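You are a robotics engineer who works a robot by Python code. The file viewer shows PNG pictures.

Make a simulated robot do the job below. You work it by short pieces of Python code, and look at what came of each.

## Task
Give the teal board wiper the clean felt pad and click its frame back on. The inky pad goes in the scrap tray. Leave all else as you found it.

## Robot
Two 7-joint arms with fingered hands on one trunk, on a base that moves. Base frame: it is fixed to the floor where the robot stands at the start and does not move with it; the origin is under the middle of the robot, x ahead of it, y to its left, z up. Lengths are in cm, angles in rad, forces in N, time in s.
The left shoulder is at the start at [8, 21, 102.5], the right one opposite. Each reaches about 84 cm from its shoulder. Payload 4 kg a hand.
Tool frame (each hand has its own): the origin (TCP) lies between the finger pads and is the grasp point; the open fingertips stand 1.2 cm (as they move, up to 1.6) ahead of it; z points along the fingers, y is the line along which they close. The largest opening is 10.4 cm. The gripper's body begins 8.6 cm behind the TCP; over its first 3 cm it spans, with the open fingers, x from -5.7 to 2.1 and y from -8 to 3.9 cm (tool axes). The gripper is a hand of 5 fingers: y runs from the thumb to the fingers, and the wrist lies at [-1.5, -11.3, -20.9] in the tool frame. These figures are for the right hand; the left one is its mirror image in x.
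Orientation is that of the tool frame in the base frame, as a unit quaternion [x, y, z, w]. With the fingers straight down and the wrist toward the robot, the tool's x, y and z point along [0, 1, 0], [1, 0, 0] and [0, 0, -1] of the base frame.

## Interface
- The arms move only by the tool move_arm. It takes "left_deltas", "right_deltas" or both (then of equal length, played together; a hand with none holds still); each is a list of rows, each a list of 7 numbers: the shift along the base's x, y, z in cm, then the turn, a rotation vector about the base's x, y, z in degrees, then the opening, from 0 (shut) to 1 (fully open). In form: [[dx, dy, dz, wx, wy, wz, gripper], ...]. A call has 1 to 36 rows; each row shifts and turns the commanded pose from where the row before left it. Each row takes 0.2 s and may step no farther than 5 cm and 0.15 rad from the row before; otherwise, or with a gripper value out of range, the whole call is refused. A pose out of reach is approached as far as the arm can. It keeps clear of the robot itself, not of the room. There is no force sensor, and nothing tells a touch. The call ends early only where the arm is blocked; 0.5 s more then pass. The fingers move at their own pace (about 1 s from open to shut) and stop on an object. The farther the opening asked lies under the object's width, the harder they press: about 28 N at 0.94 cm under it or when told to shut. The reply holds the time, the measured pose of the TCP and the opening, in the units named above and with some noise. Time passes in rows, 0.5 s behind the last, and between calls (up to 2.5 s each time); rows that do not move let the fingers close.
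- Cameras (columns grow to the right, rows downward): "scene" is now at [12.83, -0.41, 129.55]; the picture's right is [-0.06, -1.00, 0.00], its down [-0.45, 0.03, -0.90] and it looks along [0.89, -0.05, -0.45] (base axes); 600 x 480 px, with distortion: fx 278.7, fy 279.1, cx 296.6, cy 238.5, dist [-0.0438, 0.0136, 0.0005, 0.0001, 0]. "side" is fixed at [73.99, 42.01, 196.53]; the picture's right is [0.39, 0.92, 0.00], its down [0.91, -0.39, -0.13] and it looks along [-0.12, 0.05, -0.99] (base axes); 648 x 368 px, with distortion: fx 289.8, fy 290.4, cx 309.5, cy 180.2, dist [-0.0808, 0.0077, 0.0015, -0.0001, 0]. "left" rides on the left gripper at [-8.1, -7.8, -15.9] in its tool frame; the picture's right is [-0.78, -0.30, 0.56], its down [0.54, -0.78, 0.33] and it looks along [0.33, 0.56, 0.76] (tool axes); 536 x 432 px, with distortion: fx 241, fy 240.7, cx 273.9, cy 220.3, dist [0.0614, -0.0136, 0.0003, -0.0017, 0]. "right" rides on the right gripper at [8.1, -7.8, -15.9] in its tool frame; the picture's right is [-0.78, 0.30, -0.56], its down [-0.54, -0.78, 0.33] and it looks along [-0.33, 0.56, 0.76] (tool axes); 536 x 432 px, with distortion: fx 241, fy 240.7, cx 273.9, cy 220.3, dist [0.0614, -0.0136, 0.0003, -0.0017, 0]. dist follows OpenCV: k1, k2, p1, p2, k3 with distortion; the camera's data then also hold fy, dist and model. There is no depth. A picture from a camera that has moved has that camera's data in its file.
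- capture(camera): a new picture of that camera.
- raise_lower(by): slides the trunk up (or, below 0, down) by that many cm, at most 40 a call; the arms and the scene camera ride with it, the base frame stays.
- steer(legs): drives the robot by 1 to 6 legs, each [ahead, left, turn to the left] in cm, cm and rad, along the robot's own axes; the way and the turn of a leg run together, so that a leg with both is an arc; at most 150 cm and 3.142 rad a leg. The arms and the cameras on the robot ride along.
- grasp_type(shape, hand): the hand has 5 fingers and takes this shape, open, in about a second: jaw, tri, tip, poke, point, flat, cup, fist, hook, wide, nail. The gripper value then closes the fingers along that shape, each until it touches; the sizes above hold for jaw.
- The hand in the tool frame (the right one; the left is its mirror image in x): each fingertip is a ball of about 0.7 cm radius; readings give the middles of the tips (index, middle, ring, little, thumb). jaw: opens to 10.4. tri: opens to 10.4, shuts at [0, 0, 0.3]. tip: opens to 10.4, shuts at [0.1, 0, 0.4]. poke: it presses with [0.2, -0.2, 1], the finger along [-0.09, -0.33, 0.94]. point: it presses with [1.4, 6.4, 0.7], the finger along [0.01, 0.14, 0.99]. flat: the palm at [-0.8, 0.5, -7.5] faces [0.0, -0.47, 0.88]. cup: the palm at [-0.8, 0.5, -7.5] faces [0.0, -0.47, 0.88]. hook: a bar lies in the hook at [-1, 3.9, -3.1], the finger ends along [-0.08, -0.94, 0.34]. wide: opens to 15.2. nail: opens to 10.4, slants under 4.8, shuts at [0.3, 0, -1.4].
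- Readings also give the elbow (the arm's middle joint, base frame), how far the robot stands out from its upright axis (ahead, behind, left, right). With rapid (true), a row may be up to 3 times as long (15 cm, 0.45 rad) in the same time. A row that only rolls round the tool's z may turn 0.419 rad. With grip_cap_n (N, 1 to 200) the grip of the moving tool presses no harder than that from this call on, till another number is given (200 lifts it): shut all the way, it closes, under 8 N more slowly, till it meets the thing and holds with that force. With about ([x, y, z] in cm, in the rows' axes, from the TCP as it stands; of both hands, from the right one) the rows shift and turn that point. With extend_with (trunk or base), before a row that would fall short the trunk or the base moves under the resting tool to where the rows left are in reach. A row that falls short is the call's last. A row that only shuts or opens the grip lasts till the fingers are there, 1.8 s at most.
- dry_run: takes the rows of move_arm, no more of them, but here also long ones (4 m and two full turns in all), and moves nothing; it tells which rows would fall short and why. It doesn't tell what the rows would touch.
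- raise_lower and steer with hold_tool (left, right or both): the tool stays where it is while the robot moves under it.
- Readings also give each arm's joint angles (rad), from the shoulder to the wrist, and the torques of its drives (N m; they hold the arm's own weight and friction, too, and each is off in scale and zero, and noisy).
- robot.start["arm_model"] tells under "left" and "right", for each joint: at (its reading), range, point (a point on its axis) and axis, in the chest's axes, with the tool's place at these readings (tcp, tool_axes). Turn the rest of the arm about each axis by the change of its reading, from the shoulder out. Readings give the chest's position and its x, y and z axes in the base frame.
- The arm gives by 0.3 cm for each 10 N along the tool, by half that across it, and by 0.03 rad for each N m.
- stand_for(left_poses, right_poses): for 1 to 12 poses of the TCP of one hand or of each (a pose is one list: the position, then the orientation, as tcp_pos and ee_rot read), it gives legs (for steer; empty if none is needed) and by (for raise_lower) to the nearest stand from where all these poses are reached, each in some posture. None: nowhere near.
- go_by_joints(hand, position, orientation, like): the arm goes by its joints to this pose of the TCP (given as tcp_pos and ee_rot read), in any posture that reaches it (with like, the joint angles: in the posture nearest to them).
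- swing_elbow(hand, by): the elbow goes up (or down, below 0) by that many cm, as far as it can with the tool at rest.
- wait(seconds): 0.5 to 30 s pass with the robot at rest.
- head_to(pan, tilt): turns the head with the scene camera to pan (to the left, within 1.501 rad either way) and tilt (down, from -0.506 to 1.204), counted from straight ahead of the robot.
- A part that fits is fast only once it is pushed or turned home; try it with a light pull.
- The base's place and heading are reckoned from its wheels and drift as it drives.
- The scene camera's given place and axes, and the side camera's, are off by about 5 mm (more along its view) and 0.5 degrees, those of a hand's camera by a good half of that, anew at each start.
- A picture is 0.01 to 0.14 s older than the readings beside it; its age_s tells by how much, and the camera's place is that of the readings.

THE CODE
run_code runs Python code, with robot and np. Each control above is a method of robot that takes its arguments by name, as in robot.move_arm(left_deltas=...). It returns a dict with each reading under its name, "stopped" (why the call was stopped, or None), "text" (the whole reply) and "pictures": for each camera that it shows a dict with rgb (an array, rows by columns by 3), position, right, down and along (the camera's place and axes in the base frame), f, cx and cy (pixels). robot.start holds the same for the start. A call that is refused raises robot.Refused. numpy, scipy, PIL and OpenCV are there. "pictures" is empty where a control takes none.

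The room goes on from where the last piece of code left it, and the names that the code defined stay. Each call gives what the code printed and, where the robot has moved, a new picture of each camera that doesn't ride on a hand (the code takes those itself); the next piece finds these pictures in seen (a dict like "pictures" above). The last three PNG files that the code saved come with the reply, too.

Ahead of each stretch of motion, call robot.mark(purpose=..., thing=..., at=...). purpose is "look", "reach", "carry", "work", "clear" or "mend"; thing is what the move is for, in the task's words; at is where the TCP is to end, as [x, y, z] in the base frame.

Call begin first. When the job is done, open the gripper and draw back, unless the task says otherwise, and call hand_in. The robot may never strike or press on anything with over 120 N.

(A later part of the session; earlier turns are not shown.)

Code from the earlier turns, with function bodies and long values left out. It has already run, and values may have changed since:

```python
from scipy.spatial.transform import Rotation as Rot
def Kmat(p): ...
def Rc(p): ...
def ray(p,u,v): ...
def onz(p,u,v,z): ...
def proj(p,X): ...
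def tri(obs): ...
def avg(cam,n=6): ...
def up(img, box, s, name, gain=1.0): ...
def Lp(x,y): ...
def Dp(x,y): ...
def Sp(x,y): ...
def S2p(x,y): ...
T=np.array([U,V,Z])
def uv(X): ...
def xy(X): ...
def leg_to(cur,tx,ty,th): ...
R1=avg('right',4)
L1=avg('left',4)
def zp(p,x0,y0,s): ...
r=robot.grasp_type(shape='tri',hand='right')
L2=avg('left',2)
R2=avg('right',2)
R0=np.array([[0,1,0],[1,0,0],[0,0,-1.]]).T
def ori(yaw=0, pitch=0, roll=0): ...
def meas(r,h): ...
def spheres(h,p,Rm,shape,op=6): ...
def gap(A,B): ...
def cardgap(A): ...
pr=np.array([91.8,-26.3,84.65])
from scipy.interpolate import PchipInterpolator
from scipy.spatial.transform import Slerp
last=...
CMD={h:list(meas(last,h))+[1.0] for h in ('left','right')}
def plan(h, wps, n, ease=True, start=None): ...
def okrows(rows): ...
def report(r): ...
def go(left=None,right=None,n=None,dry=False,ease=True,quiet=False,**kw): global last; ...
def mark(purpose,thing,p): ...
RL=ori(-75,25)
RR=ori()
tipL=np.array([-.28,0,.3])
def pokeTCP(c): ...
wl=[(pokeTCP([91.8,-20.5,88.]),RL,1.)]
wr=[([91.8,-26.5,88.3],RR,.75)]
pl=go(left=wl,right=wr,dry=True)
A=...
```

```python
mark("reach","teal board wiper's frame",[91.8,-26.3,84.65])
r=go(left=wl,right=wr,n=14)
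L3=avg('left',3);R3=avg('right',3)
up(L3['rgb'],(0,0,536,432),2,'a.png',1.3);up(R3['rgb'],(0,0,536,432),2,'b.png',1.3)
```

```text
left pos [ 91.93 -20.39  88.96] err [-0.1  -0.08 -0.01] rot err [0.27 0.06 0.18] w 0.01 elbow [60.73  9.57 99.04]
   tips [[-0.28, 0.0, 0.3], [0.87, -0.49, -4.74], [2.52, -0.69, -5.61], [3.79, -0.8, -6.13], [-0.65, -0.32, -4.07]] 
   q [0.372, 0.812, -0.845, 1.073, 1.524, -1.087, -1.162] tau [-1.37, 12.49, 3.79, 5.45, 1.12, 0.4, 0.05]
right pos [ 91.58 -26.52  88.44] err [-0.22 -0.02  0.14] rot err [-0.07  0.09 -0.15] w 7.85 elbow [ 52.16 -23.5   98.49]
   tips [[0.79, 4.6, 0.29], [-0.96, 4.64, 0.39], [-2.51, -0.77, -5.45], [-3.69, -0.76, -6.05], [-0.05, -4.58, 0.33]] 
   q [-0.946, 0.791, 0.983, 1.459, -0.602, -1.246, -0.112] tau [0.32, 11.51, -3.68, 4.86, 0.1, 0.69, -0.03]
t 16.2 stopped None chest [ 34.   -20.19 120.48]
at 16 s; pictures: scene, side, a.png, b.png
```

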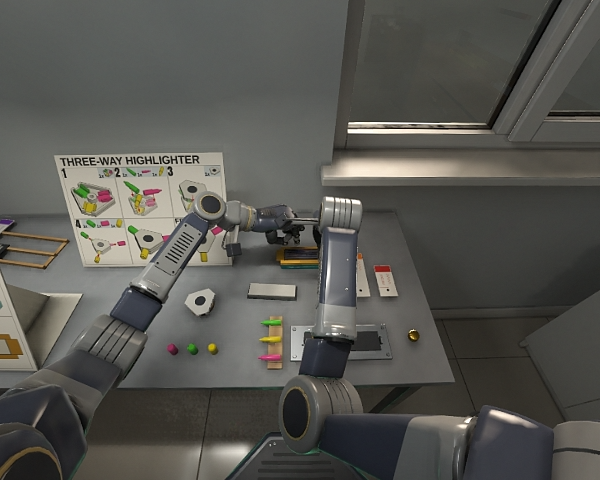

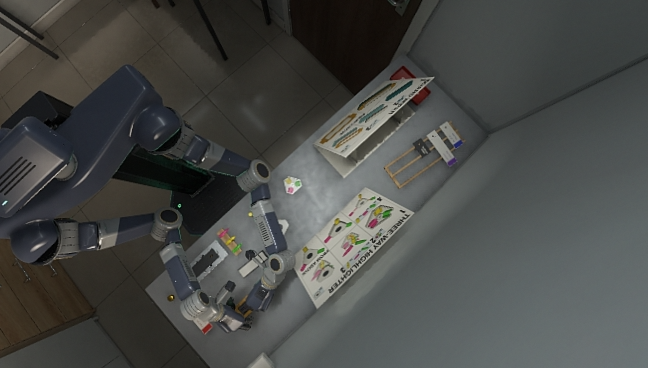

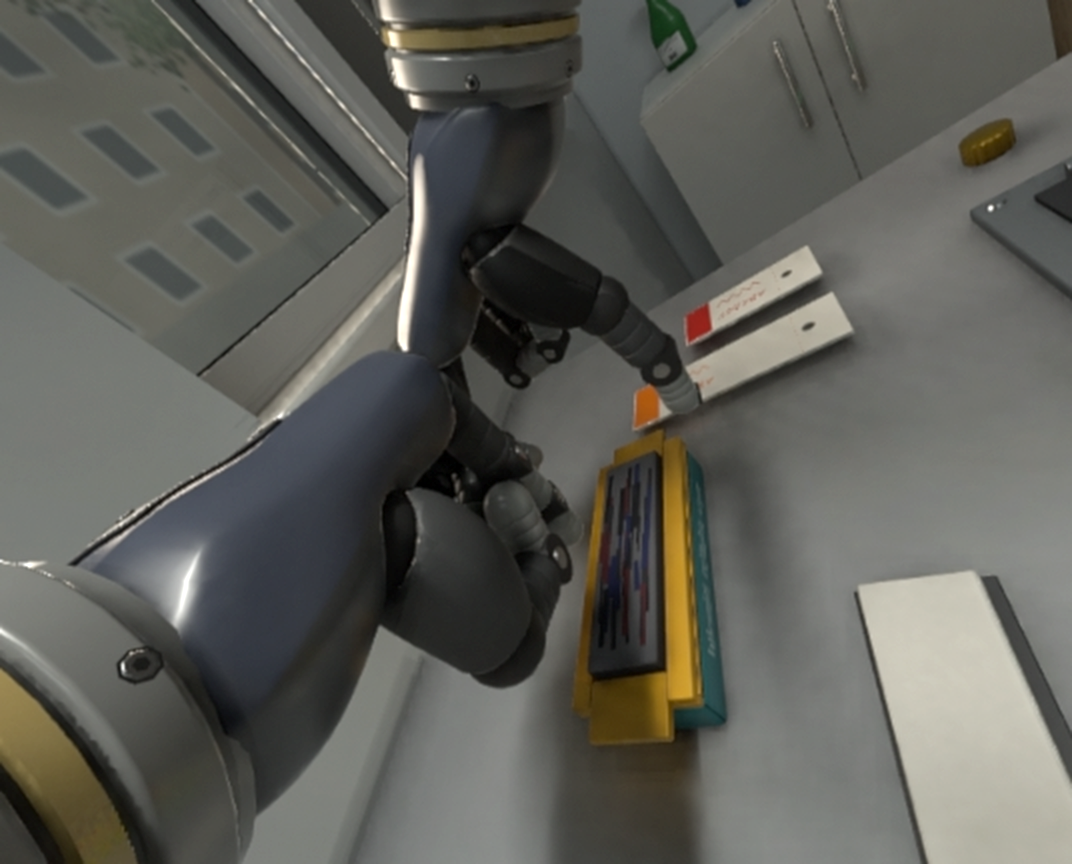

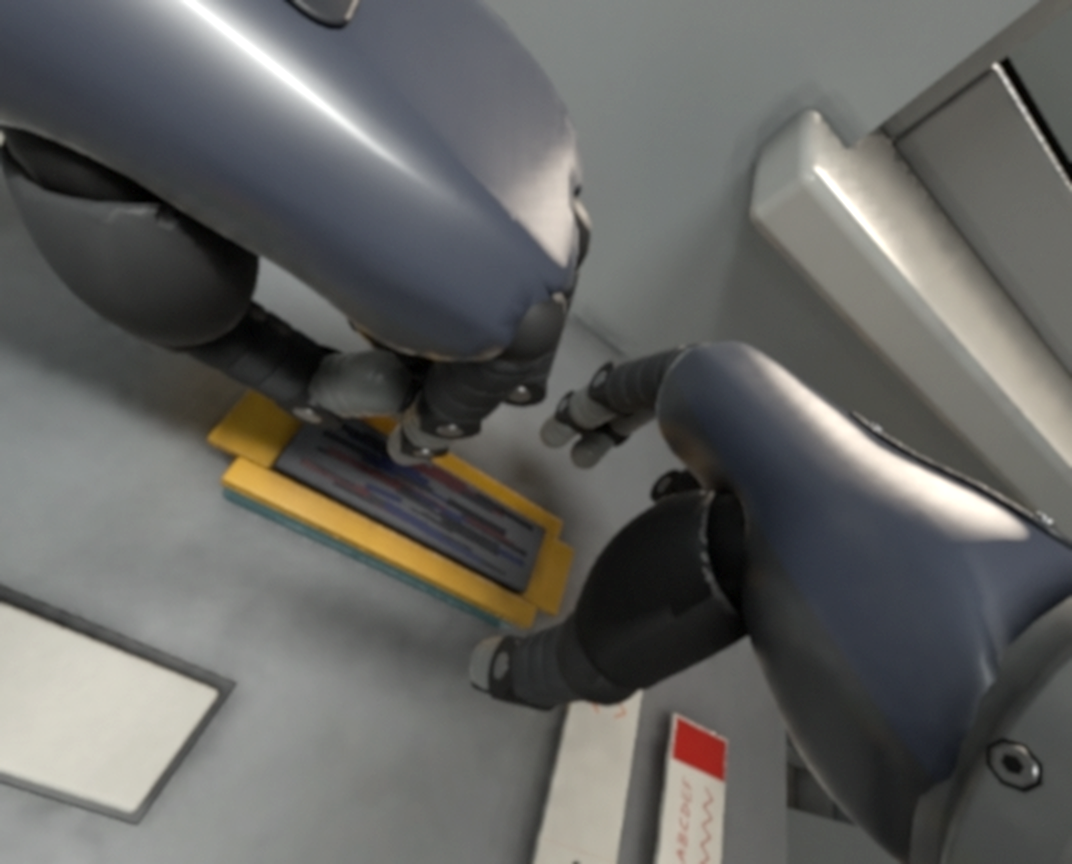

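```python
up(L3['rgb'],(270,205,380,385),6,'a.png',1.8);up(R3['rgb'],(95,185,300,325),6,'b.png',1.5)
up(L3['rgb'],(275,310,375,385),12,'c.png',2.2)
```

```text
at 16 s; pictures: a.png, b.png, c.png
```

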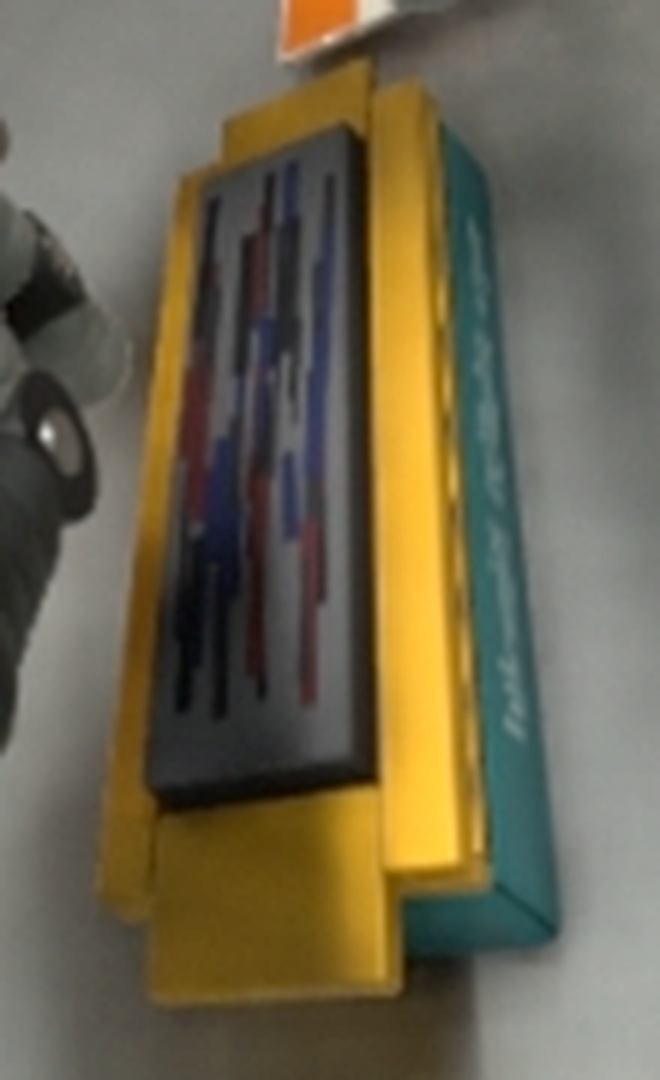

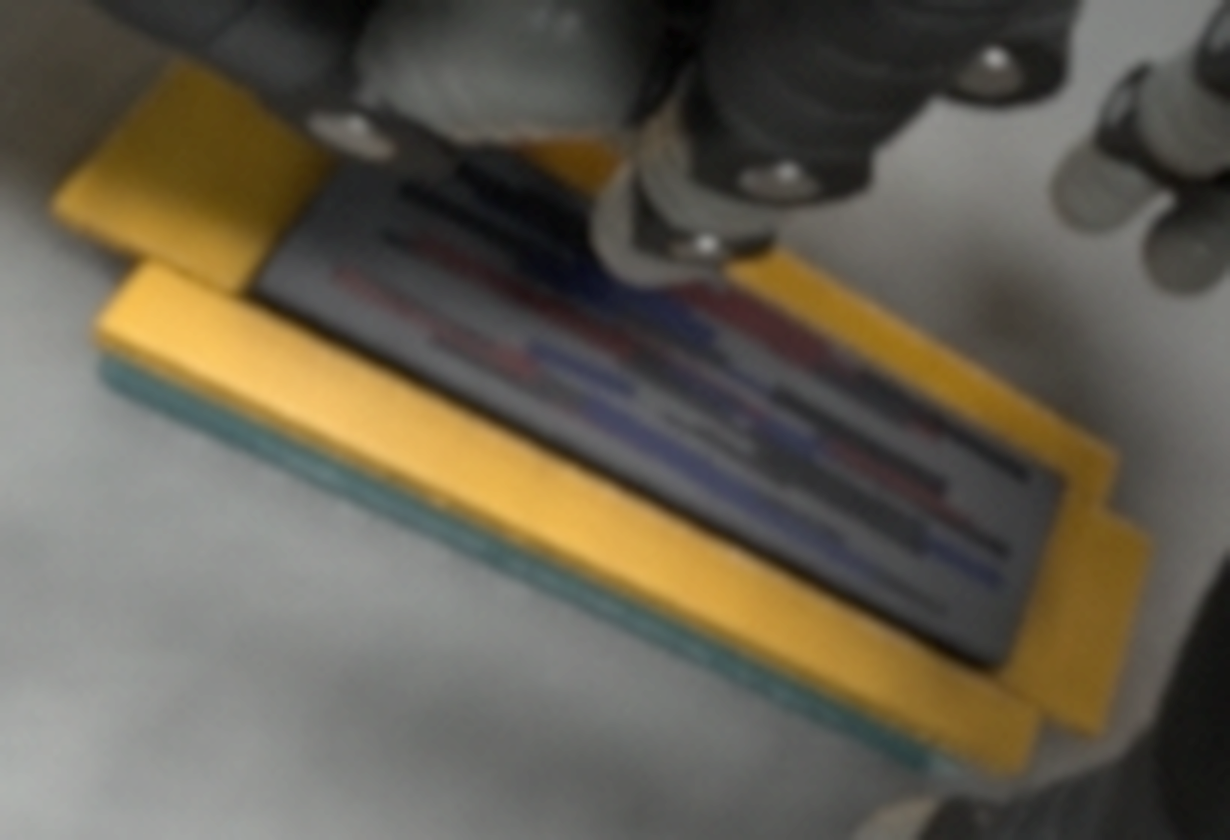

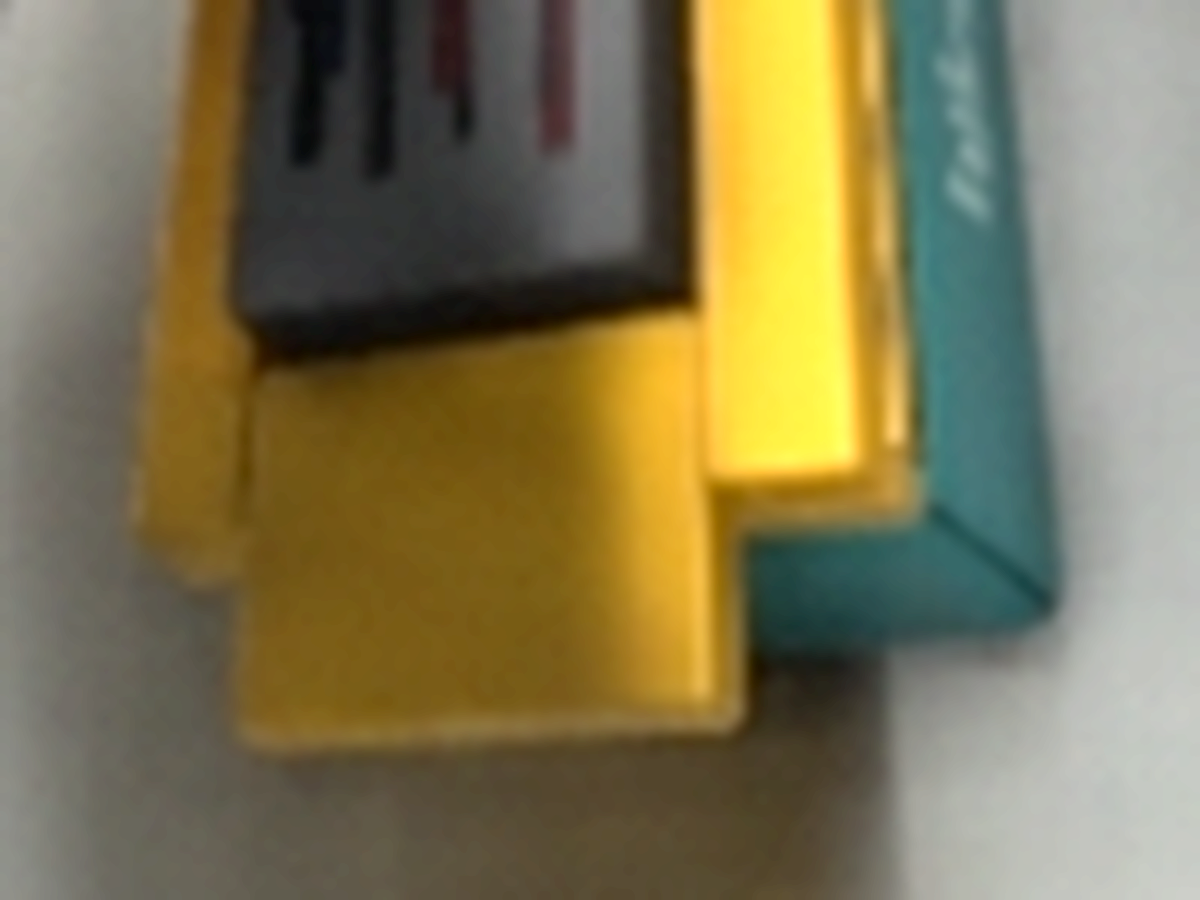

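```python
from scipy.optimize import least_squares
def camT(p,corr):
    # camera in table frame with mount correction (in camera axes): returns pos, R(rows)
    Rr=Rc(p)@T.T; u_,_,vt=np.linalg.svd(Rr);Rr=u_@vt
    pos=T@np.array(p['position'])+Rr.T@corr[:3]
    return pos,Rot.from_rotvec(np.radians(corr[3:])).as_matrix()@Rr
def projT(p,X,corr):
    pos,Rr=camT(p,corr);c=(np.atleast_2d(np.array(X,float))-pos)@Rr.T
    x=c[:,0]/c[:,2];y=c[:,1]/c[:,2];k1,k2,p1,p2,k3=p['dist'];r2=x*x+y*y;f=1+k1*r2+k2*r2*r2
    return np.c_[p['f']*(x*f+2*p1*x*y+p2*(r2+2*x*x))+p['cx'],p['fy']*(y*f+p1*(r2+2*y*y)+2*p2*x*y)+p['cy']]
def rz(a): return Rot.from_euler('z',a,degrees=True).as_matrix()
names=['cu','cv','yaw','a','b','zf','at','bt','fl','fw','zp','zt','zb','ba','bb']
x0=np.array([91.7,-22.9,0,6.9,2.8,84.05,8.1,1.75,5.7,1.65,84.45,81,83.3,6.9,2.8])
def mp(m,key):
    k,s=key.split();su=1 if s[0]=='f' else -1;sv=1 if s[1]=='L' else -1
    w,l,z={'tab':('bt','at','zf'),'fr':('b','a','zf'),'frb':('b','a','zb'),'ink':('fw','fl','zp'),'bot':('bb','ba','zt')}[k]
    return np.array([m['cu'],m['cv'],0])+rz(m['yaw'])@np.array([su*m[w],sv*m[l],m[z]])
OB=[]
def add(h,z,d):
    for k,(x,y) in d.items(): OB.append((h,k)+z(x,y))
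add('right',zp(R1,105,130,9),{'tab fL':(234,84),'tab nL':(62,250),'fr fL':(363,92),'fr nL':(103,358),'ink fL':(403,178),'ink nL':(262,340),'ink fR':(1112,643),'ink nR':(1022,797),'tab fR':(1222,724),'tab nR':(1142,895),'fr fR':(1184,640),'fr nR':(1045,918),'bot nL':(110,455),'bot nR':(985,950)})
add('left',zp(L1,476,75,12),{'tab fL':(128,628),'tab nL':(435,845),'fr fL':(178,490),'fr nL':(693,815),'ink fL':(420,425),'bot nL':(645,968)})
add('left',zp(L3,270,205,6),{'tab fL':(149,992),'tab nL':(386,985),'fr fL':(97,895),'fr nL':(460,863),'frb nL':(492,888),'bot nL':(560,938),'ink fL':(145,785),'ink nL':(352,757),'ink nR':(347,122),'ink fR':(205,182),'tab nR':(366,57),'tab fR':(223,122),'fr nR':(419,77),'fr fR':(181,175),'bot nR':(486,172),'frb nR':(440,112)})
add('right',zp(R3,95,185,6),{'tab nL':(52,200),'tab fL':(183,62),'fr nL':(94,328),'ink nL':(256,287),'ink nR':(995,660),'ink fR':(1066,475),'fr fR':(1120,455),'fr nR':(1022,775),'tab nR':(1103,737),'tab fR':(1152,540),'bot nL':(96,380)})
def tipW(r,h,i):
    p,Rm=meas(r,h);return p+Rm@np.array(r[h+'_fingertips'][i])
r3=r
FT=[('right',tipW(r3,'right',0))+zp(R3,95,185,6)(1097,187),('right',tipW(r3,'right',1))+zp(R3,95,185,6)(1190,248),('right',tipW(r3,'left',0))+zp(R3,95,185,6)(650,225),('left',tipW(r3,'left',0))+zp(L3,270,205,6)(85,360),('left',tipW(r3,'right',4),L3,683/2,396/2)]
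views={id(R1):0,id(L1):1,id(L3):2,id(R3):3}
def res(x):
    m=dict(zip(names,x));C={'left':x[15:21],'right':x[21:27]};dv=x[27:].reshape(4,6);o=[]
    for h,k,p,u_,v_ in OB: o+=list((projT(p,mp(m,k),C[h]+dv[views[id(p)]])[0]-[u_,v_])/.6)
    for h,X,p,u_,v_ in FT: o+=list((projT(p,X,C[h]+dv[views[id(p)]])[0]-[u_,v_])/1.3)
    o+=list(x[15:27]/np.array([.2,.2,.3,.3,.3,.3]*2))+list((dv/np.array([.05,.05,.05,.1,.1,.1])).ravel())
    return np.array(o)
s=least_squares(res,np.r_[x0,np.zeros(36)]);M=dict(zip(names,s.x));CORR={'left':s.x[15:21],'right':s.x[21:27]}
sd=np.sqrt(np.diag(np.linalg.inv(s.jac.T@s.jac)))
print({k:(round(float(v),2),round(float(q),2)) for (k,v),q in zip(M.items(),sd)});print(CORR,np.sqrt(np.mean(s.fun**2)));print(s.fun[2*len(OB):2*len(OB)+10])
```

```text
{'cu': (92.41, 0.09), 'cv': (-23.18, 0.08), 'yaw': (0.85, 0.19), 'a': (7.03, 0.04), 'b': (2.76, 0.02), 'zf': (83.08, 0.14), 'at': (8.25, 0.05), 'bt': (1.62, 0.02), 'fl': (5.85, 0.04), 'fw': (1.63, 0.02), 'zp': (83.66, 0.14), 'zt': (80.37, 0.17), 'zb': (82.22, 0.16), 'ba': (6.89, 0.04), 'bb': (2.66, 0.04)}
{'left': array([-0.18, -0.05, -0.01, -0.03,  0.16, -0.1 ]), 'right': array([ 0.06, -0.01,  0.61,  0.01,  0.11, -0.4 ])} 1.5607245657991027
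[-0.43 -0.   -1.06  0.21  0.08  1.    0.09 -0.93 -1.89 -0.26]
at 16 s; pictures: none, as the robot has not moved
```

```python
for i,(h,k,p,u_,v_) in enumerate(OB): print(views[id(p)],k,s.fun[2*i:2*i+2]*.6)
print(s.x[27:].reshape(4,6))
keys=set(k for _,k,*_ in OB)
for k in sorted(keys):
    for pair in ((2,3),(0,3),(0,2),(1,2)):
        o=[(p,u_,v_) for h,kk,p,u_,v_ in OB if kk==k and views[id(p)] in pair]
        if len(o)==2:
            X,e=tri(o);print(k,pair,uv(X),e[0],end=' | ')
    print()
```

```text
0 tab fL [-1.5   1.22]
0 tab nL [ 0.62 -0.61]
0 fr fL [-0.67  1.17]
0 fr nL [0.67 0.25]
0 ink fL [-0.27  0.45]
0 ink nL [-0.12 -0.52]
0 ink fR [ 0.04 -0.39]
0 ink nR [ 0.93 -0.04]
0 tab fR [-0.28  0.89]
0 tab nR [ 0.52 -0.91]
0 fr fR [-0.04  0.17]
0 fr nR [ 0.76 -1.28]
0 bot nL [0.05 0.11]
0 bot nR [-0.31 -0.35]
1 tab fL [0.84 1.14]
1 tab nL [-0.83 -0.85]
1 fr fL [0.25 0.16]
1 fr nL [0.37 0.32]
1 ink fL [ 0.71 -0.05]
1 bot nL [-1.03 -0.19]
2 tab fL [1.14 0.84]
2 tab nL [-1.46 -0.31]
2 fr fL [0.18 0.97]
2 fr nL [ 0.   -0.22]
2 frb nL [0.59 0.41]
2 bot nL [-0.26 -0.06]
2 ink fL [ 0.31 -0.03]
2 ink nL [-0.32 -0.74]
2 ink nR [0.27 0.13]
2 ink fR [0.11 0.11]
2 tab nR [-0.39  0.26]
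2 tab fR [ 1.14 -0.68]
2 fr nR [-0.3   0.02]
2 fr fR [0.04 0.43]
2 bot nR [-0.6  -0.37]
2 frb nR [-0.02 -1.15]
3 tab nL [-0.87  1.58]
3 tab fL [ 4.59 -6.8 ]
3 fr nL [-0.79  1.31]
3 ink nL [-0.78  0.94]
3 ink nR [0.98 0.9 ]
3 ink fR [-0.91  0.47]
3 fr fR [-1.13  0.4 ]
3 fr nR [-0.33 -0.69]
3 tab nR [-0.38 -1.4 ]
3 tab fR [-0.35  1.09]
3 bot nL [-0.13  1.48]
[[ 0.02  0.01  0.03  0.02 -0.07  0.14]
 [ 0.02  0.03  0.01  0.04 -0.02 -0.09]
 [-0.03 -0.03 -0.01 -0.05  0.04  0.08]
 [-0.02 -0.02 -0.02 -0.02  0.09 -0.19]]
bot nL (2, 3) [ 89.39 -16.19  80.37] 0.04 | bot nL (0, 3) [ 89.32 -16.13  80.69] 0.09 | bot nL (0, 2) [ 89.21 -16.07  80.75] 0.03 | bot nL (1, 2) [ 88.95 -15.88  81.58] 0.16 | 
bot nR (0, 2) [ 89.71 -30.07  80.06] 0.09 | 
fr fL (0, 2) [ 94.58 -15.89  83.53] 0.19 | fr fL (1, 2) [ 95.25 -16.41  82.57] 0.14 | 
fr fR (2, 3) [ 95.72 -30.96  82.19] 0.09 | fr fR (0, 3) [ 94.7  -29.83  84.03] 0.11 | fr fR (0, 2) [ 95.08 -29.99  83.05] 0.14 | 
fr nL (2, 3) [ 89.32 -16.07  83.02] 0.03 | fr nL (0, 3) [ 89.17 -15.99  83.47] 0.13 | fr nL (0, 2) [ 89.07 -15.89  83.49] 0.02 | fr nL (1, 2) [ 89.39 -16.21  83.1 ] 0.19 | 
fr nR (2, 3) [ 89.81 -30.99  82.19] 0.05 | fr nR (0, 3) [ 89.23 -30.05  83.66] 0.16 | fr nR (0, 2) [ 89.49 -30.13  82.87] 0.01 | 


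ink fL (0, 2) [ 93.55 -17.04  83.93] 0.12 | ink fL (1, 2) [ 94.19 -17.62  83.07] 0.15 | 
ink fR (2, 3) [ 94.48 -29.67  82.83] 0.07 | ink fR (0, 3) [ 93.66 -28.77  84.35] 0.13 | ink fR (0, 2) [ 93.94 -28.86  83.55] 0.09 | 
ink nL (2, 3) [ 90.54 -17.25  83.43] 0.05 | ink nL (0, 3) [ 90.38 -17.18  83.88] 0.09 | ink nL (0, 2) [ 90.33 -17.1   83.78] 0.04 | 
ink nR (2, 3) [ 90.89 -29.34  83.16] 0.02 | ink nR (0, 3) [ 90.47 -28.73  84.18] 0.11 | ink nR (0, 2) [ 90.6  -28.76  83.66] 0.04 | 
tab fL (2, 3) [ 92.94 -14.77  83.64] 0.26 | tab fL (0, 3) [ 91.21 -15.67  87.24] 0.13 | tab fL (0, 2) [ 93.54 -14.72  83.5 ] 0.16 | tab fL (1, 2) [ 94.13 -15.16  82.67] 0.17 | 
tab fR (2, 3) [ 94.66 -32.17  82.15] 0.01 | tab fR (0, 3) [ 93.74 -31.04  83.92] 0.06 | tab fR (0, 2) [ 94.2  -31.26  82.91] 0.12 | 
tab nL (2, 3) [ 90.42 -14.82  82.99] 0.11 | tab nL (0, 3) [ 90.51 -14.64  82.87] 0.12 | tab nL (0, 2) [ 90.1  -14.71  83.44] 0.05 | tab nL (1, 2) [ 90.26 -14.88  83.3 ] 0.16 | 
tab nR (2, 3) [ 91.02 -32.33  82.14] 0.06 | tab nR (0, 3) [ 90.3  -31.16  83.89] 0.12 | tab nR (0, 2) [ 90.67 -31.34  82.9 ] 0.04 |
at 16 s; pictures: none, as the robot has not moved
```

```python
OB=[o for o in OB if not (o[1]=='tab fL' and o[2] is R3)]
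s=least_squares(res,np.r_[x0,np.zeros(36)]);M=dict(zip(names,s.x));CORR={'left':s.x[15:21],'right':s.x[21:27]}
sd=np.sqrt(np.diag(np.linalg.inv(s.jac.T@s.jac)))
print({k:(round(float(v),2),round(float(q),2)) for (k,v),q in zip(M.items(),sd)});print(CORR,np.sqrt(np.mean(s.fun**2)));print(s.fun[2*len(OB):2*len(OB)+10])
up(L3['rgb'],(416,270,536,432),6,'a.png',1.3);up(R3['rgb'],(0,280,130,420),7,'b.png',1.3);up(R1['rgb'],(0,155,130,275),8,'c.png',1.3)
```

```text
{'cu': (92.52, 0.09), 'cv': (-23.25, 0.08), 'yaw': (0.55, 0.19), 'a': (7.03, 0.04), 'b': (2.81, 0.02), 'zf': (83.05, 0.15), 'at': (8.24, 0.05), 'bt': (1.75, 0.02), 'fl': (5.84, 0.04), 'fw': (1.66, 0.02), 'zp': (83.57, 0.14), 'zt': (80.34, 0.17), 'zb': (82.19, 0.16), 'ba': (6.89, 0.05), 'bb': (2.74, 0.04)}
{'left': array([-0.26, -0.15, -0.  ,  0.03,  0.08, -0.2 ]), 'right': array([-0.04, -0.03,  0.7 ,  0.03, -0.11, -0.17])} 0.653263424831391
[-0.   -0.18 -0.67  0.16  0.35  0.44  0.57 -0.39 -1.6   0.05]
at 16 s; pictures: a.png, b.png, c.png
```

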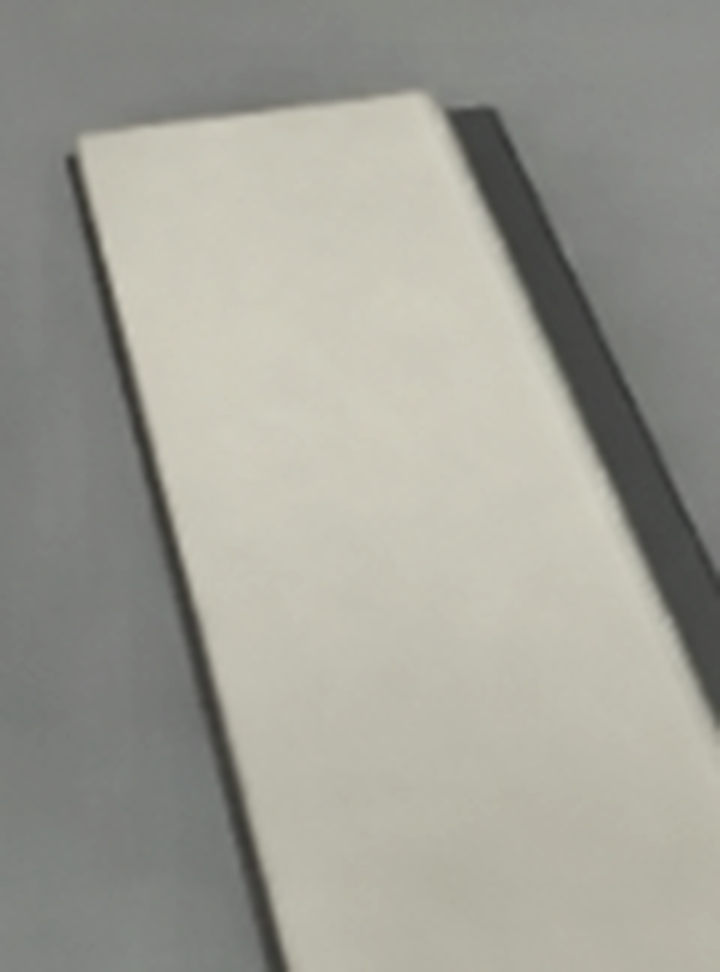

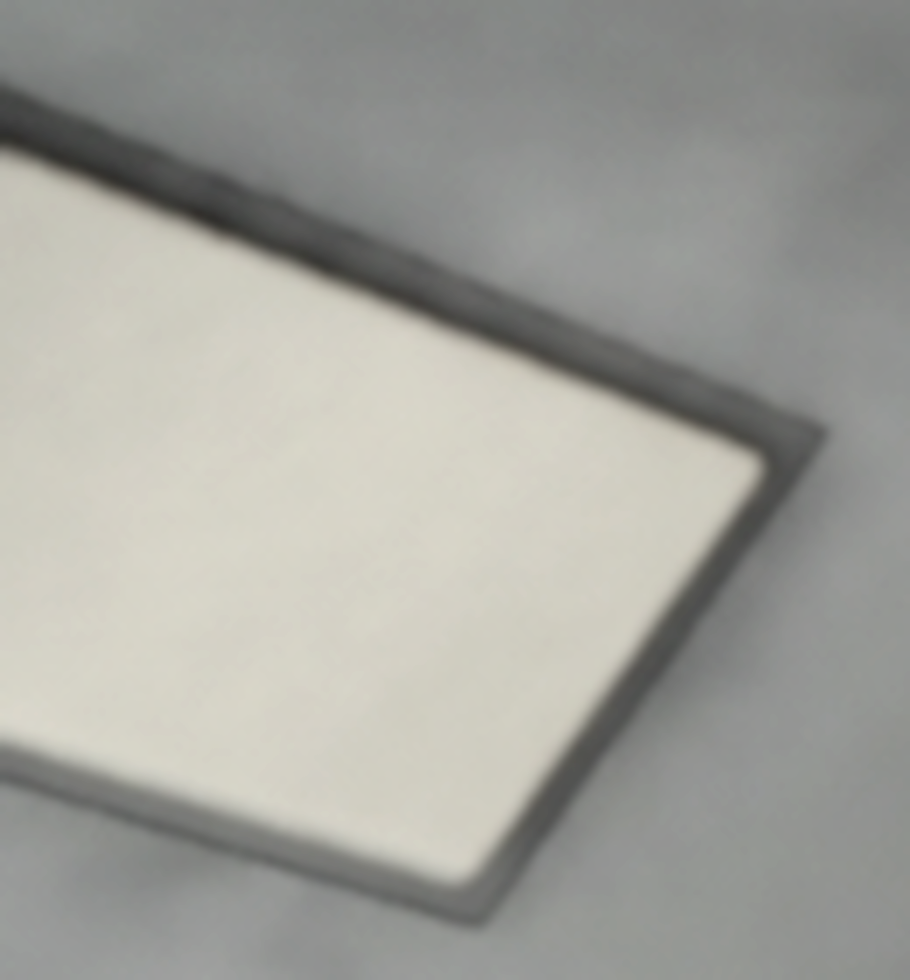

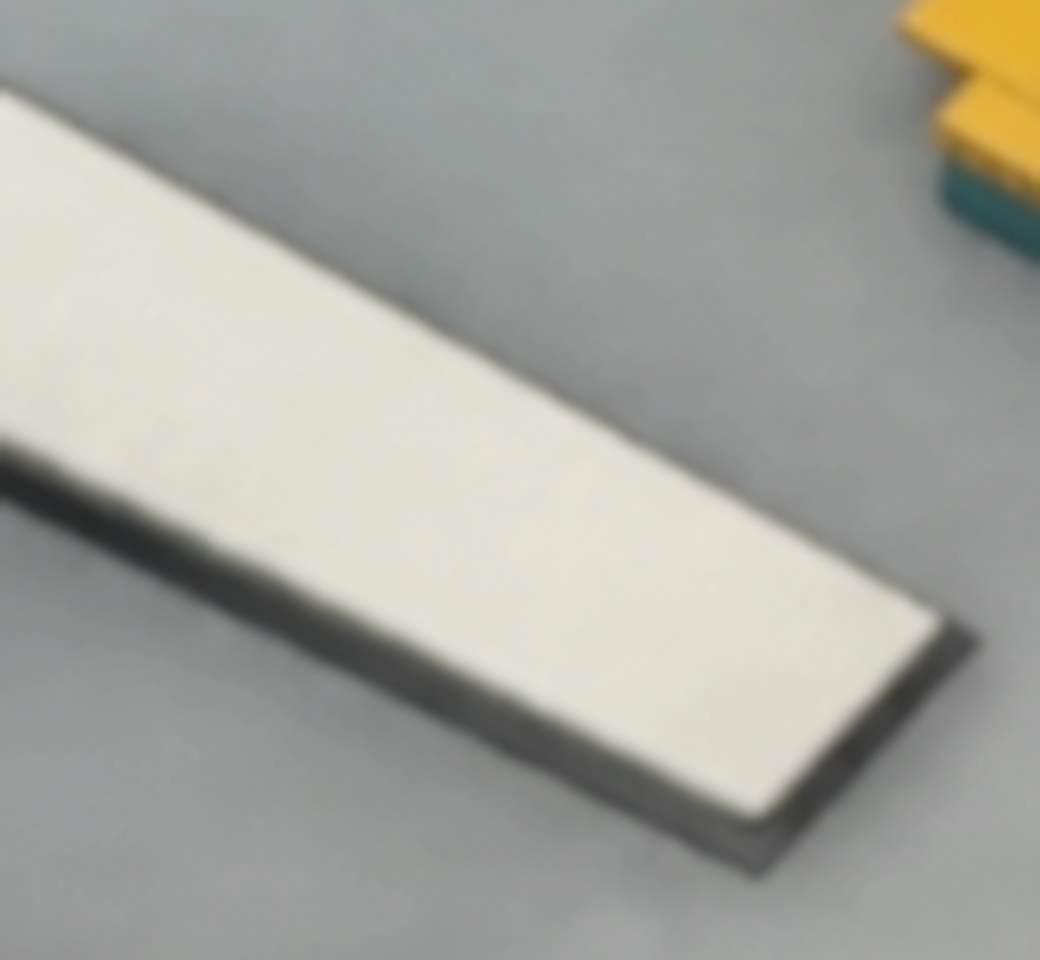

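```python
mark("reach","teal board wiper's frame",[92.4,-26.6,84.6])
RR=ori(0.5)
r=go(left=[(pokeTCP([92.45,-21.8,85.2]),RL,1.),(pokeTCP([92.45,-22.0,83.3]),RL,1.)],right=[([92.55,-26.7,84.6],RR,.72)],n=8)
print('left tip',tipW(r,'left',0)-[0,0,.7]);print([tipW(r,'right',i) for i in (0,1,4)])
L4=avg('left',3);R4=avg('right',3)
up(L4['rgb'],(170,100,440,370),4,'a.png',1.6);up(R4['rgb'],(90,130,360,400),4,'b.png',1.6)
```

```text
left pos [ 92.69 -21.83  84.48] err [ 0.   -0.03  0.21] rot err [-0.1  -0.15  0.24] w 0.01 elbow [60.61  7.49 98.18]
   tips [[-0.28, 0.0, 0.3], [0.87, -0.49, -4.74], [2.52, -0.69, -5.61], [3.79, -0.8, -6.13], [-0.65, -0.32, -4.07]] 
   q [0.283, 0.787, -0.81, 0.92, 1.56, -1.026, -1.304] tau [-1.54, 11.4, 2.66, 4.21, 0.38, 0.09, -0.03]
right pos [ 92.19 -26.69  84.64] err [-0.36  0.01  0.04] rot err [-0.04  0.25 -0.08] w 7.67 elbow [ 52.01 -24.71  97.38]
   tips [[0.79, 4.5, 0.41], [-0.9, 4.34, 0.42], [-2.51, -0.77, -5.45], [-3.59, -0.8, -6.18], [-0.05, -4.58, 0.33]] 
   q [-0.92, 0.742, 0.993, 1.375, -0.562, -1.148, -0.096] tau [0.19, 10.72, -3.21, 5.37, 0.17, 0.74, -0.03]
t 18.3 stopped None chest [ 34.   -20.2  120.46]
left tip [ 92.46 -22.03  83.51]
[array([ 96.69, -25.87,  84.21]), array([ 96.54, -27.56,  84.2 ]), array([ 87.61, -26.77,  84.33])]
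at 18 s; pictures: scene, side, a.png, b.png
```

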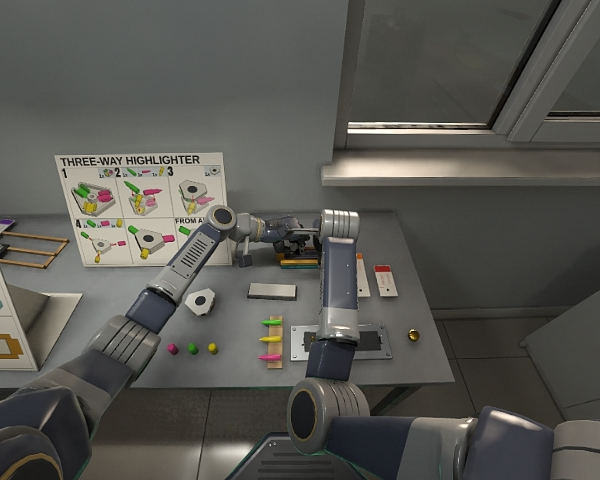

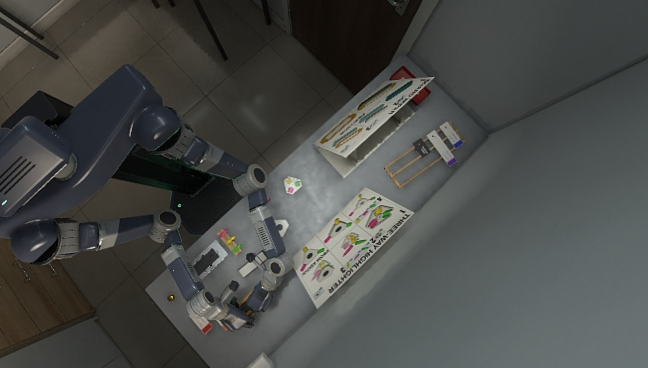

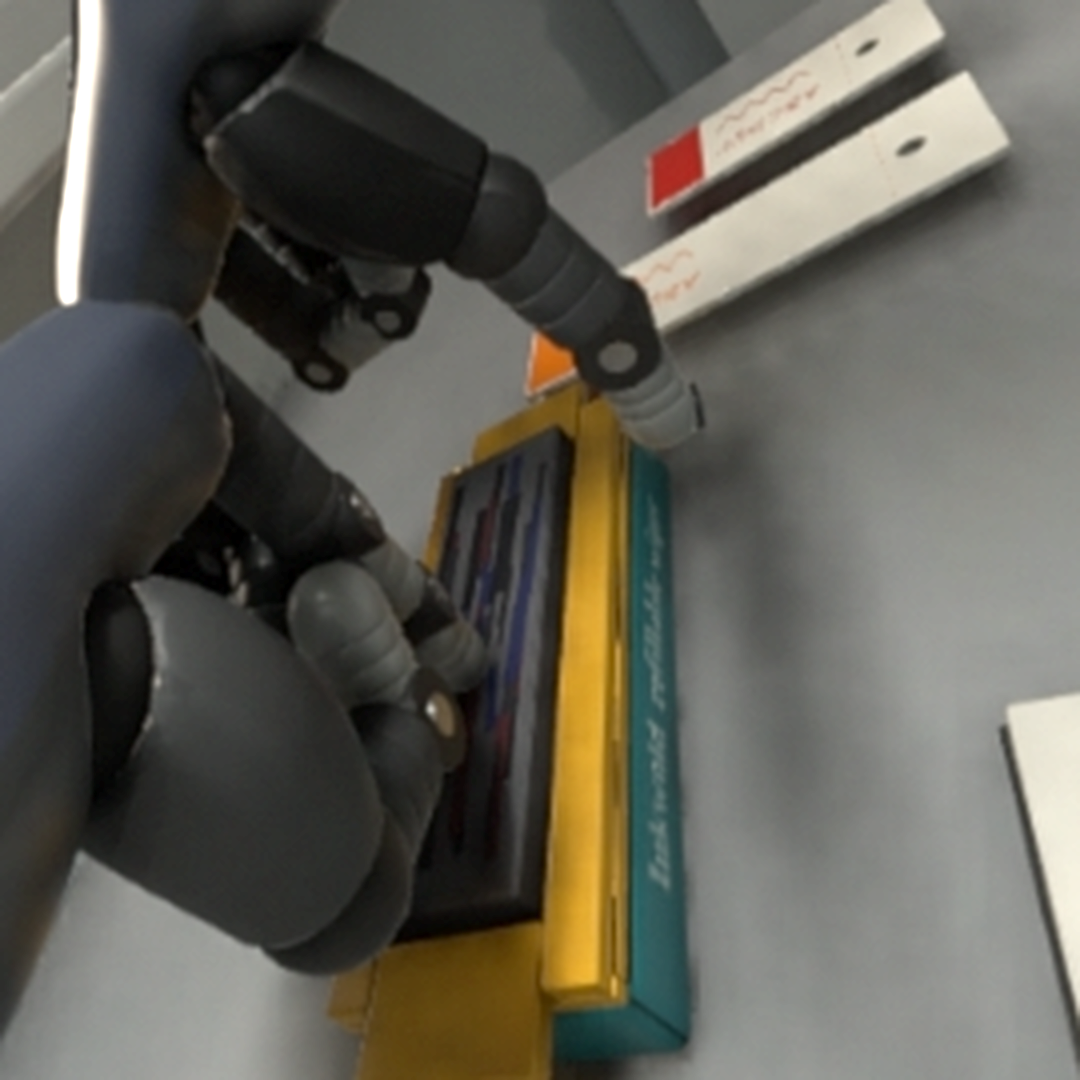

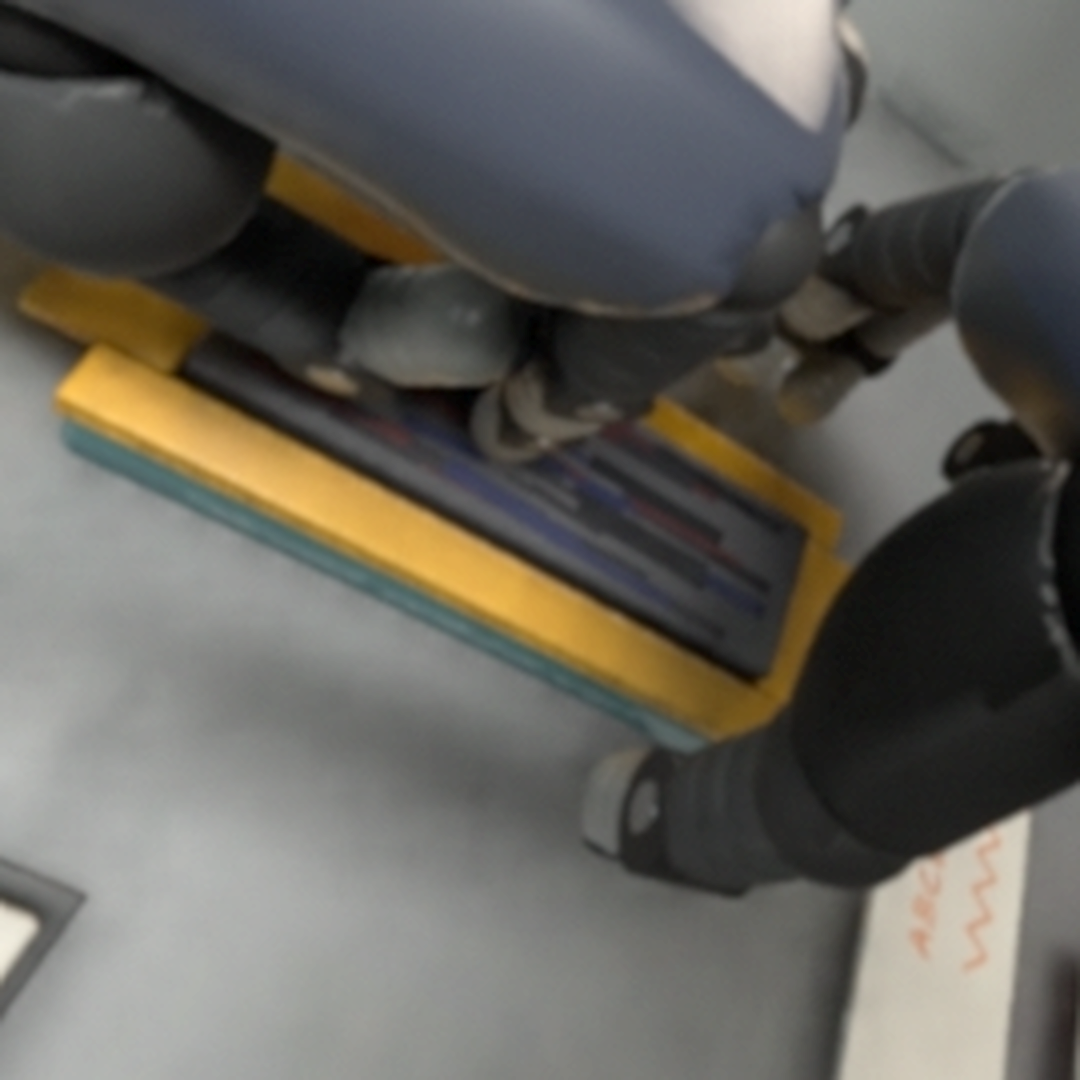

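```python
mark("reach","teal board wiper's frame",[92.5,-26.7,83.15])
r=go(right=[([92.85,-26.7,83.1],RR,.66)],n=3,quiet=True)
print(meas(r,'right')[0])
r=go(right=[([92.85,-26.7,83.1],RR,.40)],left=[(pokeTCP([92.45,-22.0,82.7]),RL,1.)],n=4)
print('left tip',tipW(r,'left',0)-[0,0,.7]);print([tipW(r,'right',i) for i in (0,1,4)])
L5=avg('left',2);R5=avg('right',2)
up(L5['rgb'],(170,100,440,370),4,'a.png',1.6);up(R5['rgb'],(90,130,360,400),4,'b.png',1.6)
```

```text
[ 92.61 -26.69  83.04]
left pos [ 92.65 -21.87  84.42] err [-0.04 -0.07  0.75] rot err [-0.47 -0.27  0.17] w 0.01 elbow [60.62  7.5  98.4 ]
   tips [[-0.25, 0.02, 0.34], [0.87, -0.49, -4.74], [2.52, -0.69, -5.61], [3.79, -0.8, -6.13], [-0.65, -0.32, -4.07]] 
   q [0.281, 0.784, -0.805, 0.913, 1.566, -1.025, -1.316] tau [-2.17, 8.44, 0.58, 1.88, -0.91, -0.22, -0.11]
right pos [ 92.68 -26.67  83.21] err [-0.17  0.03  0.11] rot err [-0.04  0.25 -0.08] w 5.07 elbow [ 51.9  -25.44  97.44]
   tips [[0.81, 3.33, 0.34], [-0.81, 3.27, 0.28], [-2.58, -0.7, -5.85], [-3.58, -0.82, -6.44], [0.07, -3.23, 0.33]] 
   q [-0.909, 0.726, 0.997, 1.333, -0.552, -1.107, -0.086] tau [-0.6, 11.0, -3.14, 5.87, 0.18, 0.91, 0.04]
t 20.5 stopped None chest [ 33.82 -20.22 120.48]
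left tip [ 92.45 -22.09  83.42]
[array([ 96.  , -25.84,  82.85]), array([ 95.95, -27.46,  82.92]), array([ 89.45, -26.63,  82.89])]
at 20 s; pictures: scene, side, a.png, b.png
```

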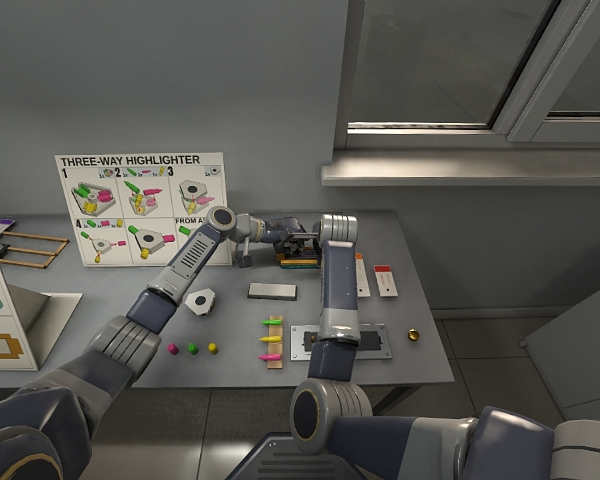

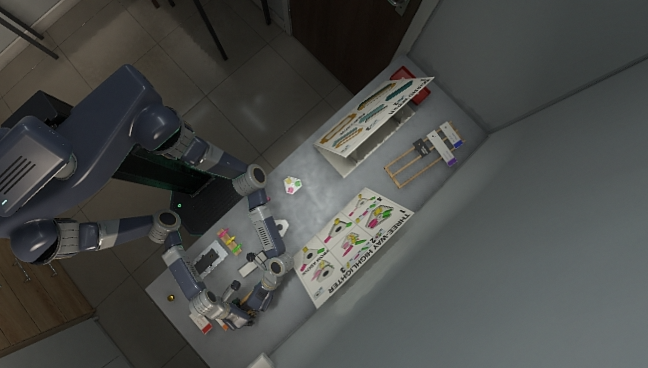

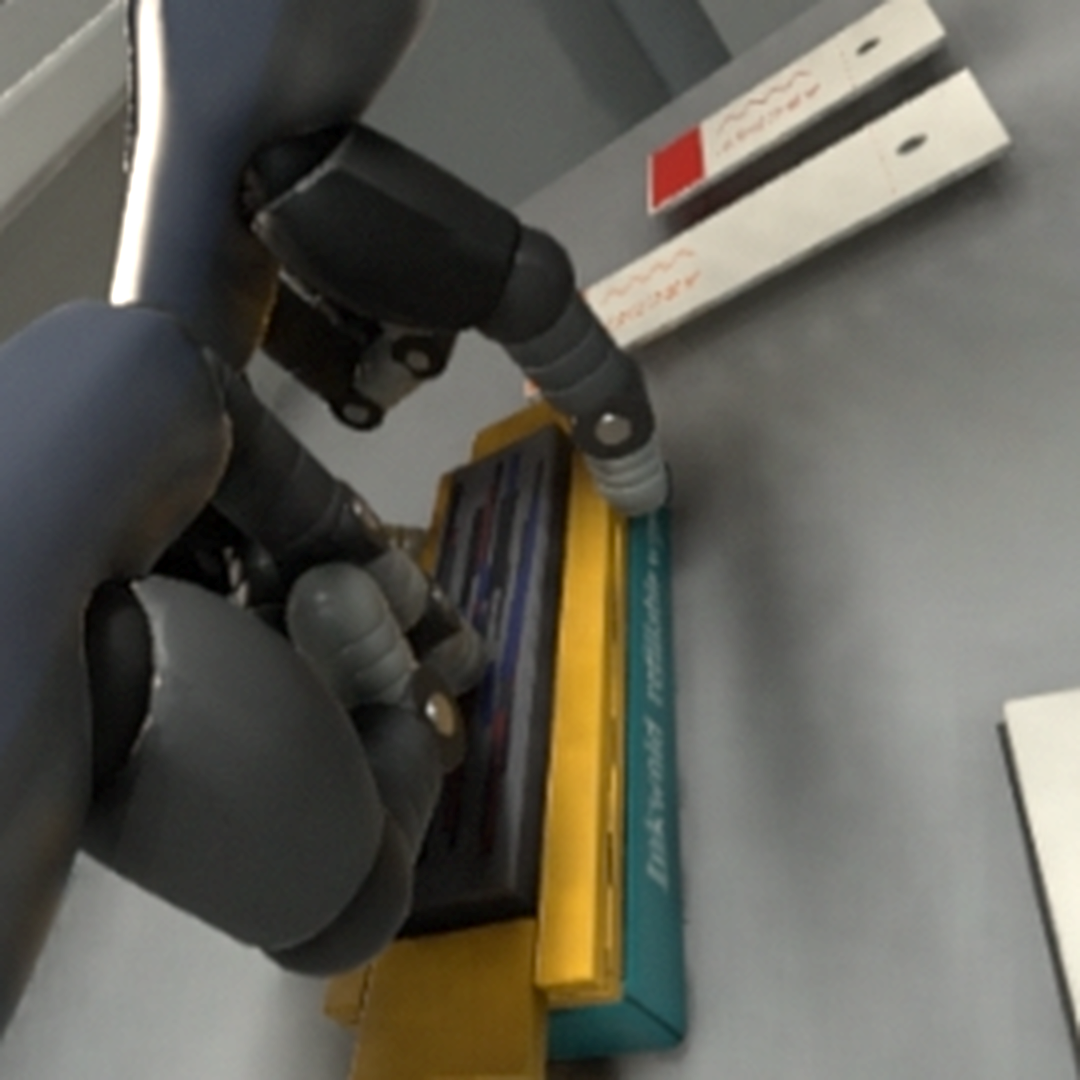

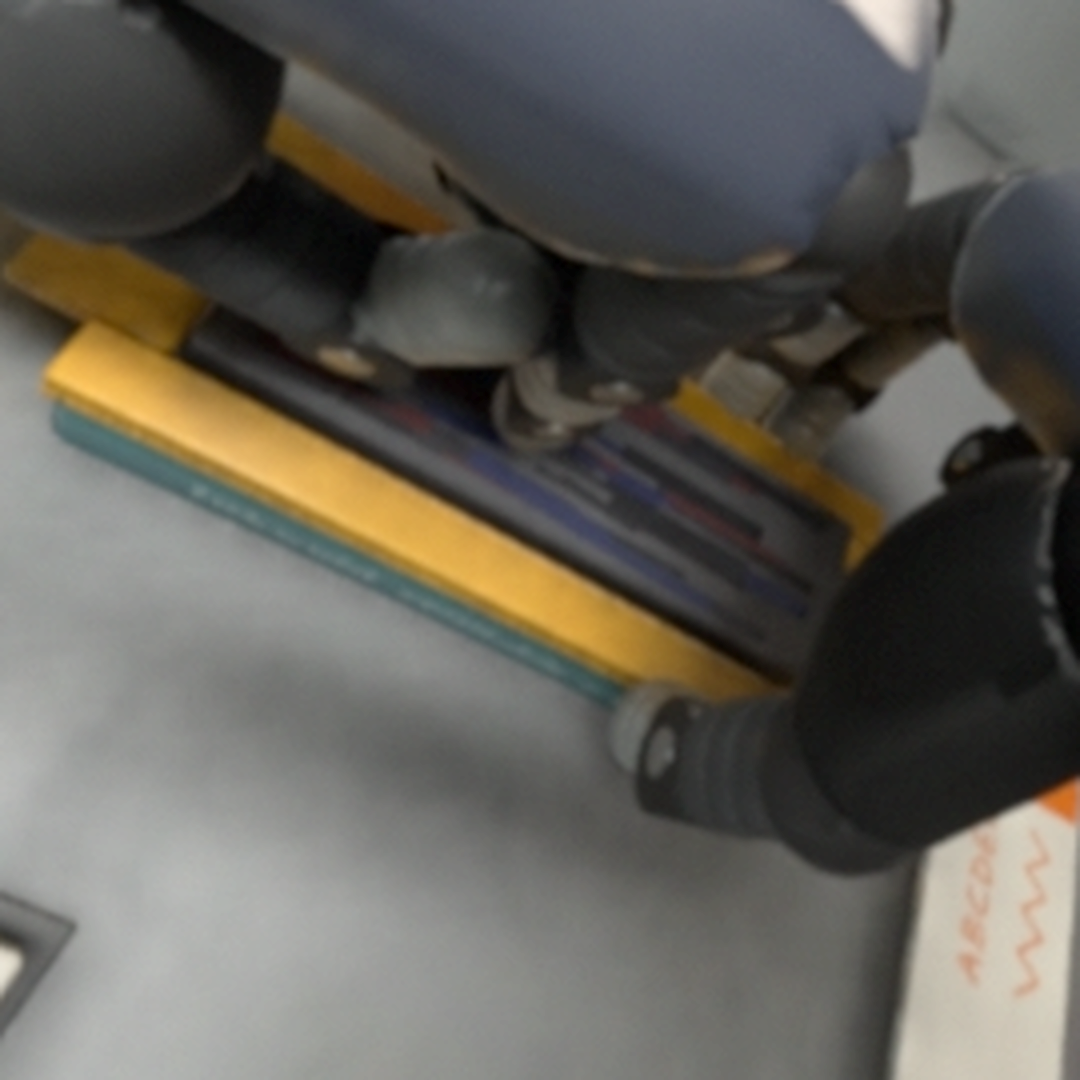

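```python
mark("work","teal board wiper's frame",[92.7,-26.7,84.4])
r=go(right=[([92.85,-26.7,83.2],RR,.40),([92.85,-26.7,84.3],RR,.40)],left=[(pokeTCP([92.45,-22.0,82.2]),RL,1.),(pokeTCP([92.45,-22.0,82.0]),RL,1.)],n=7)
print('left tip',tipW(r,'left',0)-[0,0,.7]);print([tipW(r,'right',i) for i in (0,1,4)])
L6=avg('left',2);R6=avg('right',2)
up(L6['rgb'],(170,100,440,370),4,'a.png',1.6);up(R6['rgb'],(90,130,360,400),4,'b.png',1.6)
```

```text
left pos [ 92.64 -21.91  84.49] err [-0.05 -0.11  1.52] rot err [-1.05 -0.36  0.19] w 0.01 elbow [60.72  7.5  98.21]
   tips [[-0.23, 0.16, 0.26], [0.87, -0.49, -4.74], [2.52, -0.69, -5.61], [3.79, -0.8, -6.13], [-0.65, -0.32, -4.07]] 
   q [0.274, 0.784, -0.792, 0.895, 1.581, -1.03, -1.337] tau [-2.41, 4.75, -1.81, -1.96, -3.17, 0.33, -0.45]
right pos [ 92.62 -26.69  84.42] err [-0.23  0.01  0.12] rot err [-0.13  0.19 -0.08] w 4.74 elbow [ 52.32 -24.8   97.45]
   tips [[0.87, 3.22, 0.43], [-0.88, 3.2, 0.44], [-2.5, -0.39, -6.43], [-3.69, -0.6, -7.04], [0.07, -3.23, 0.33]] 
   q [-0.902, 0.745, 0.984, 1.347, -0.562, -1.133, -0.091] tau [-0.42, 11.76, -3.34, 5.32, 0.1, 0.47, 0.04]
t 22.4 stopped None chest [ 33.6  -20.28 120.39]
left tip [ 92.49 -22.22  83.63]
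[array([ 95.83, -25.79,  83.98]), array([ 95.83, -27.54,  83.97]), array([ 89.39, -26.64,  84.1 ])]
at 22 s; pictures: scene, side, a.png, b.png
```

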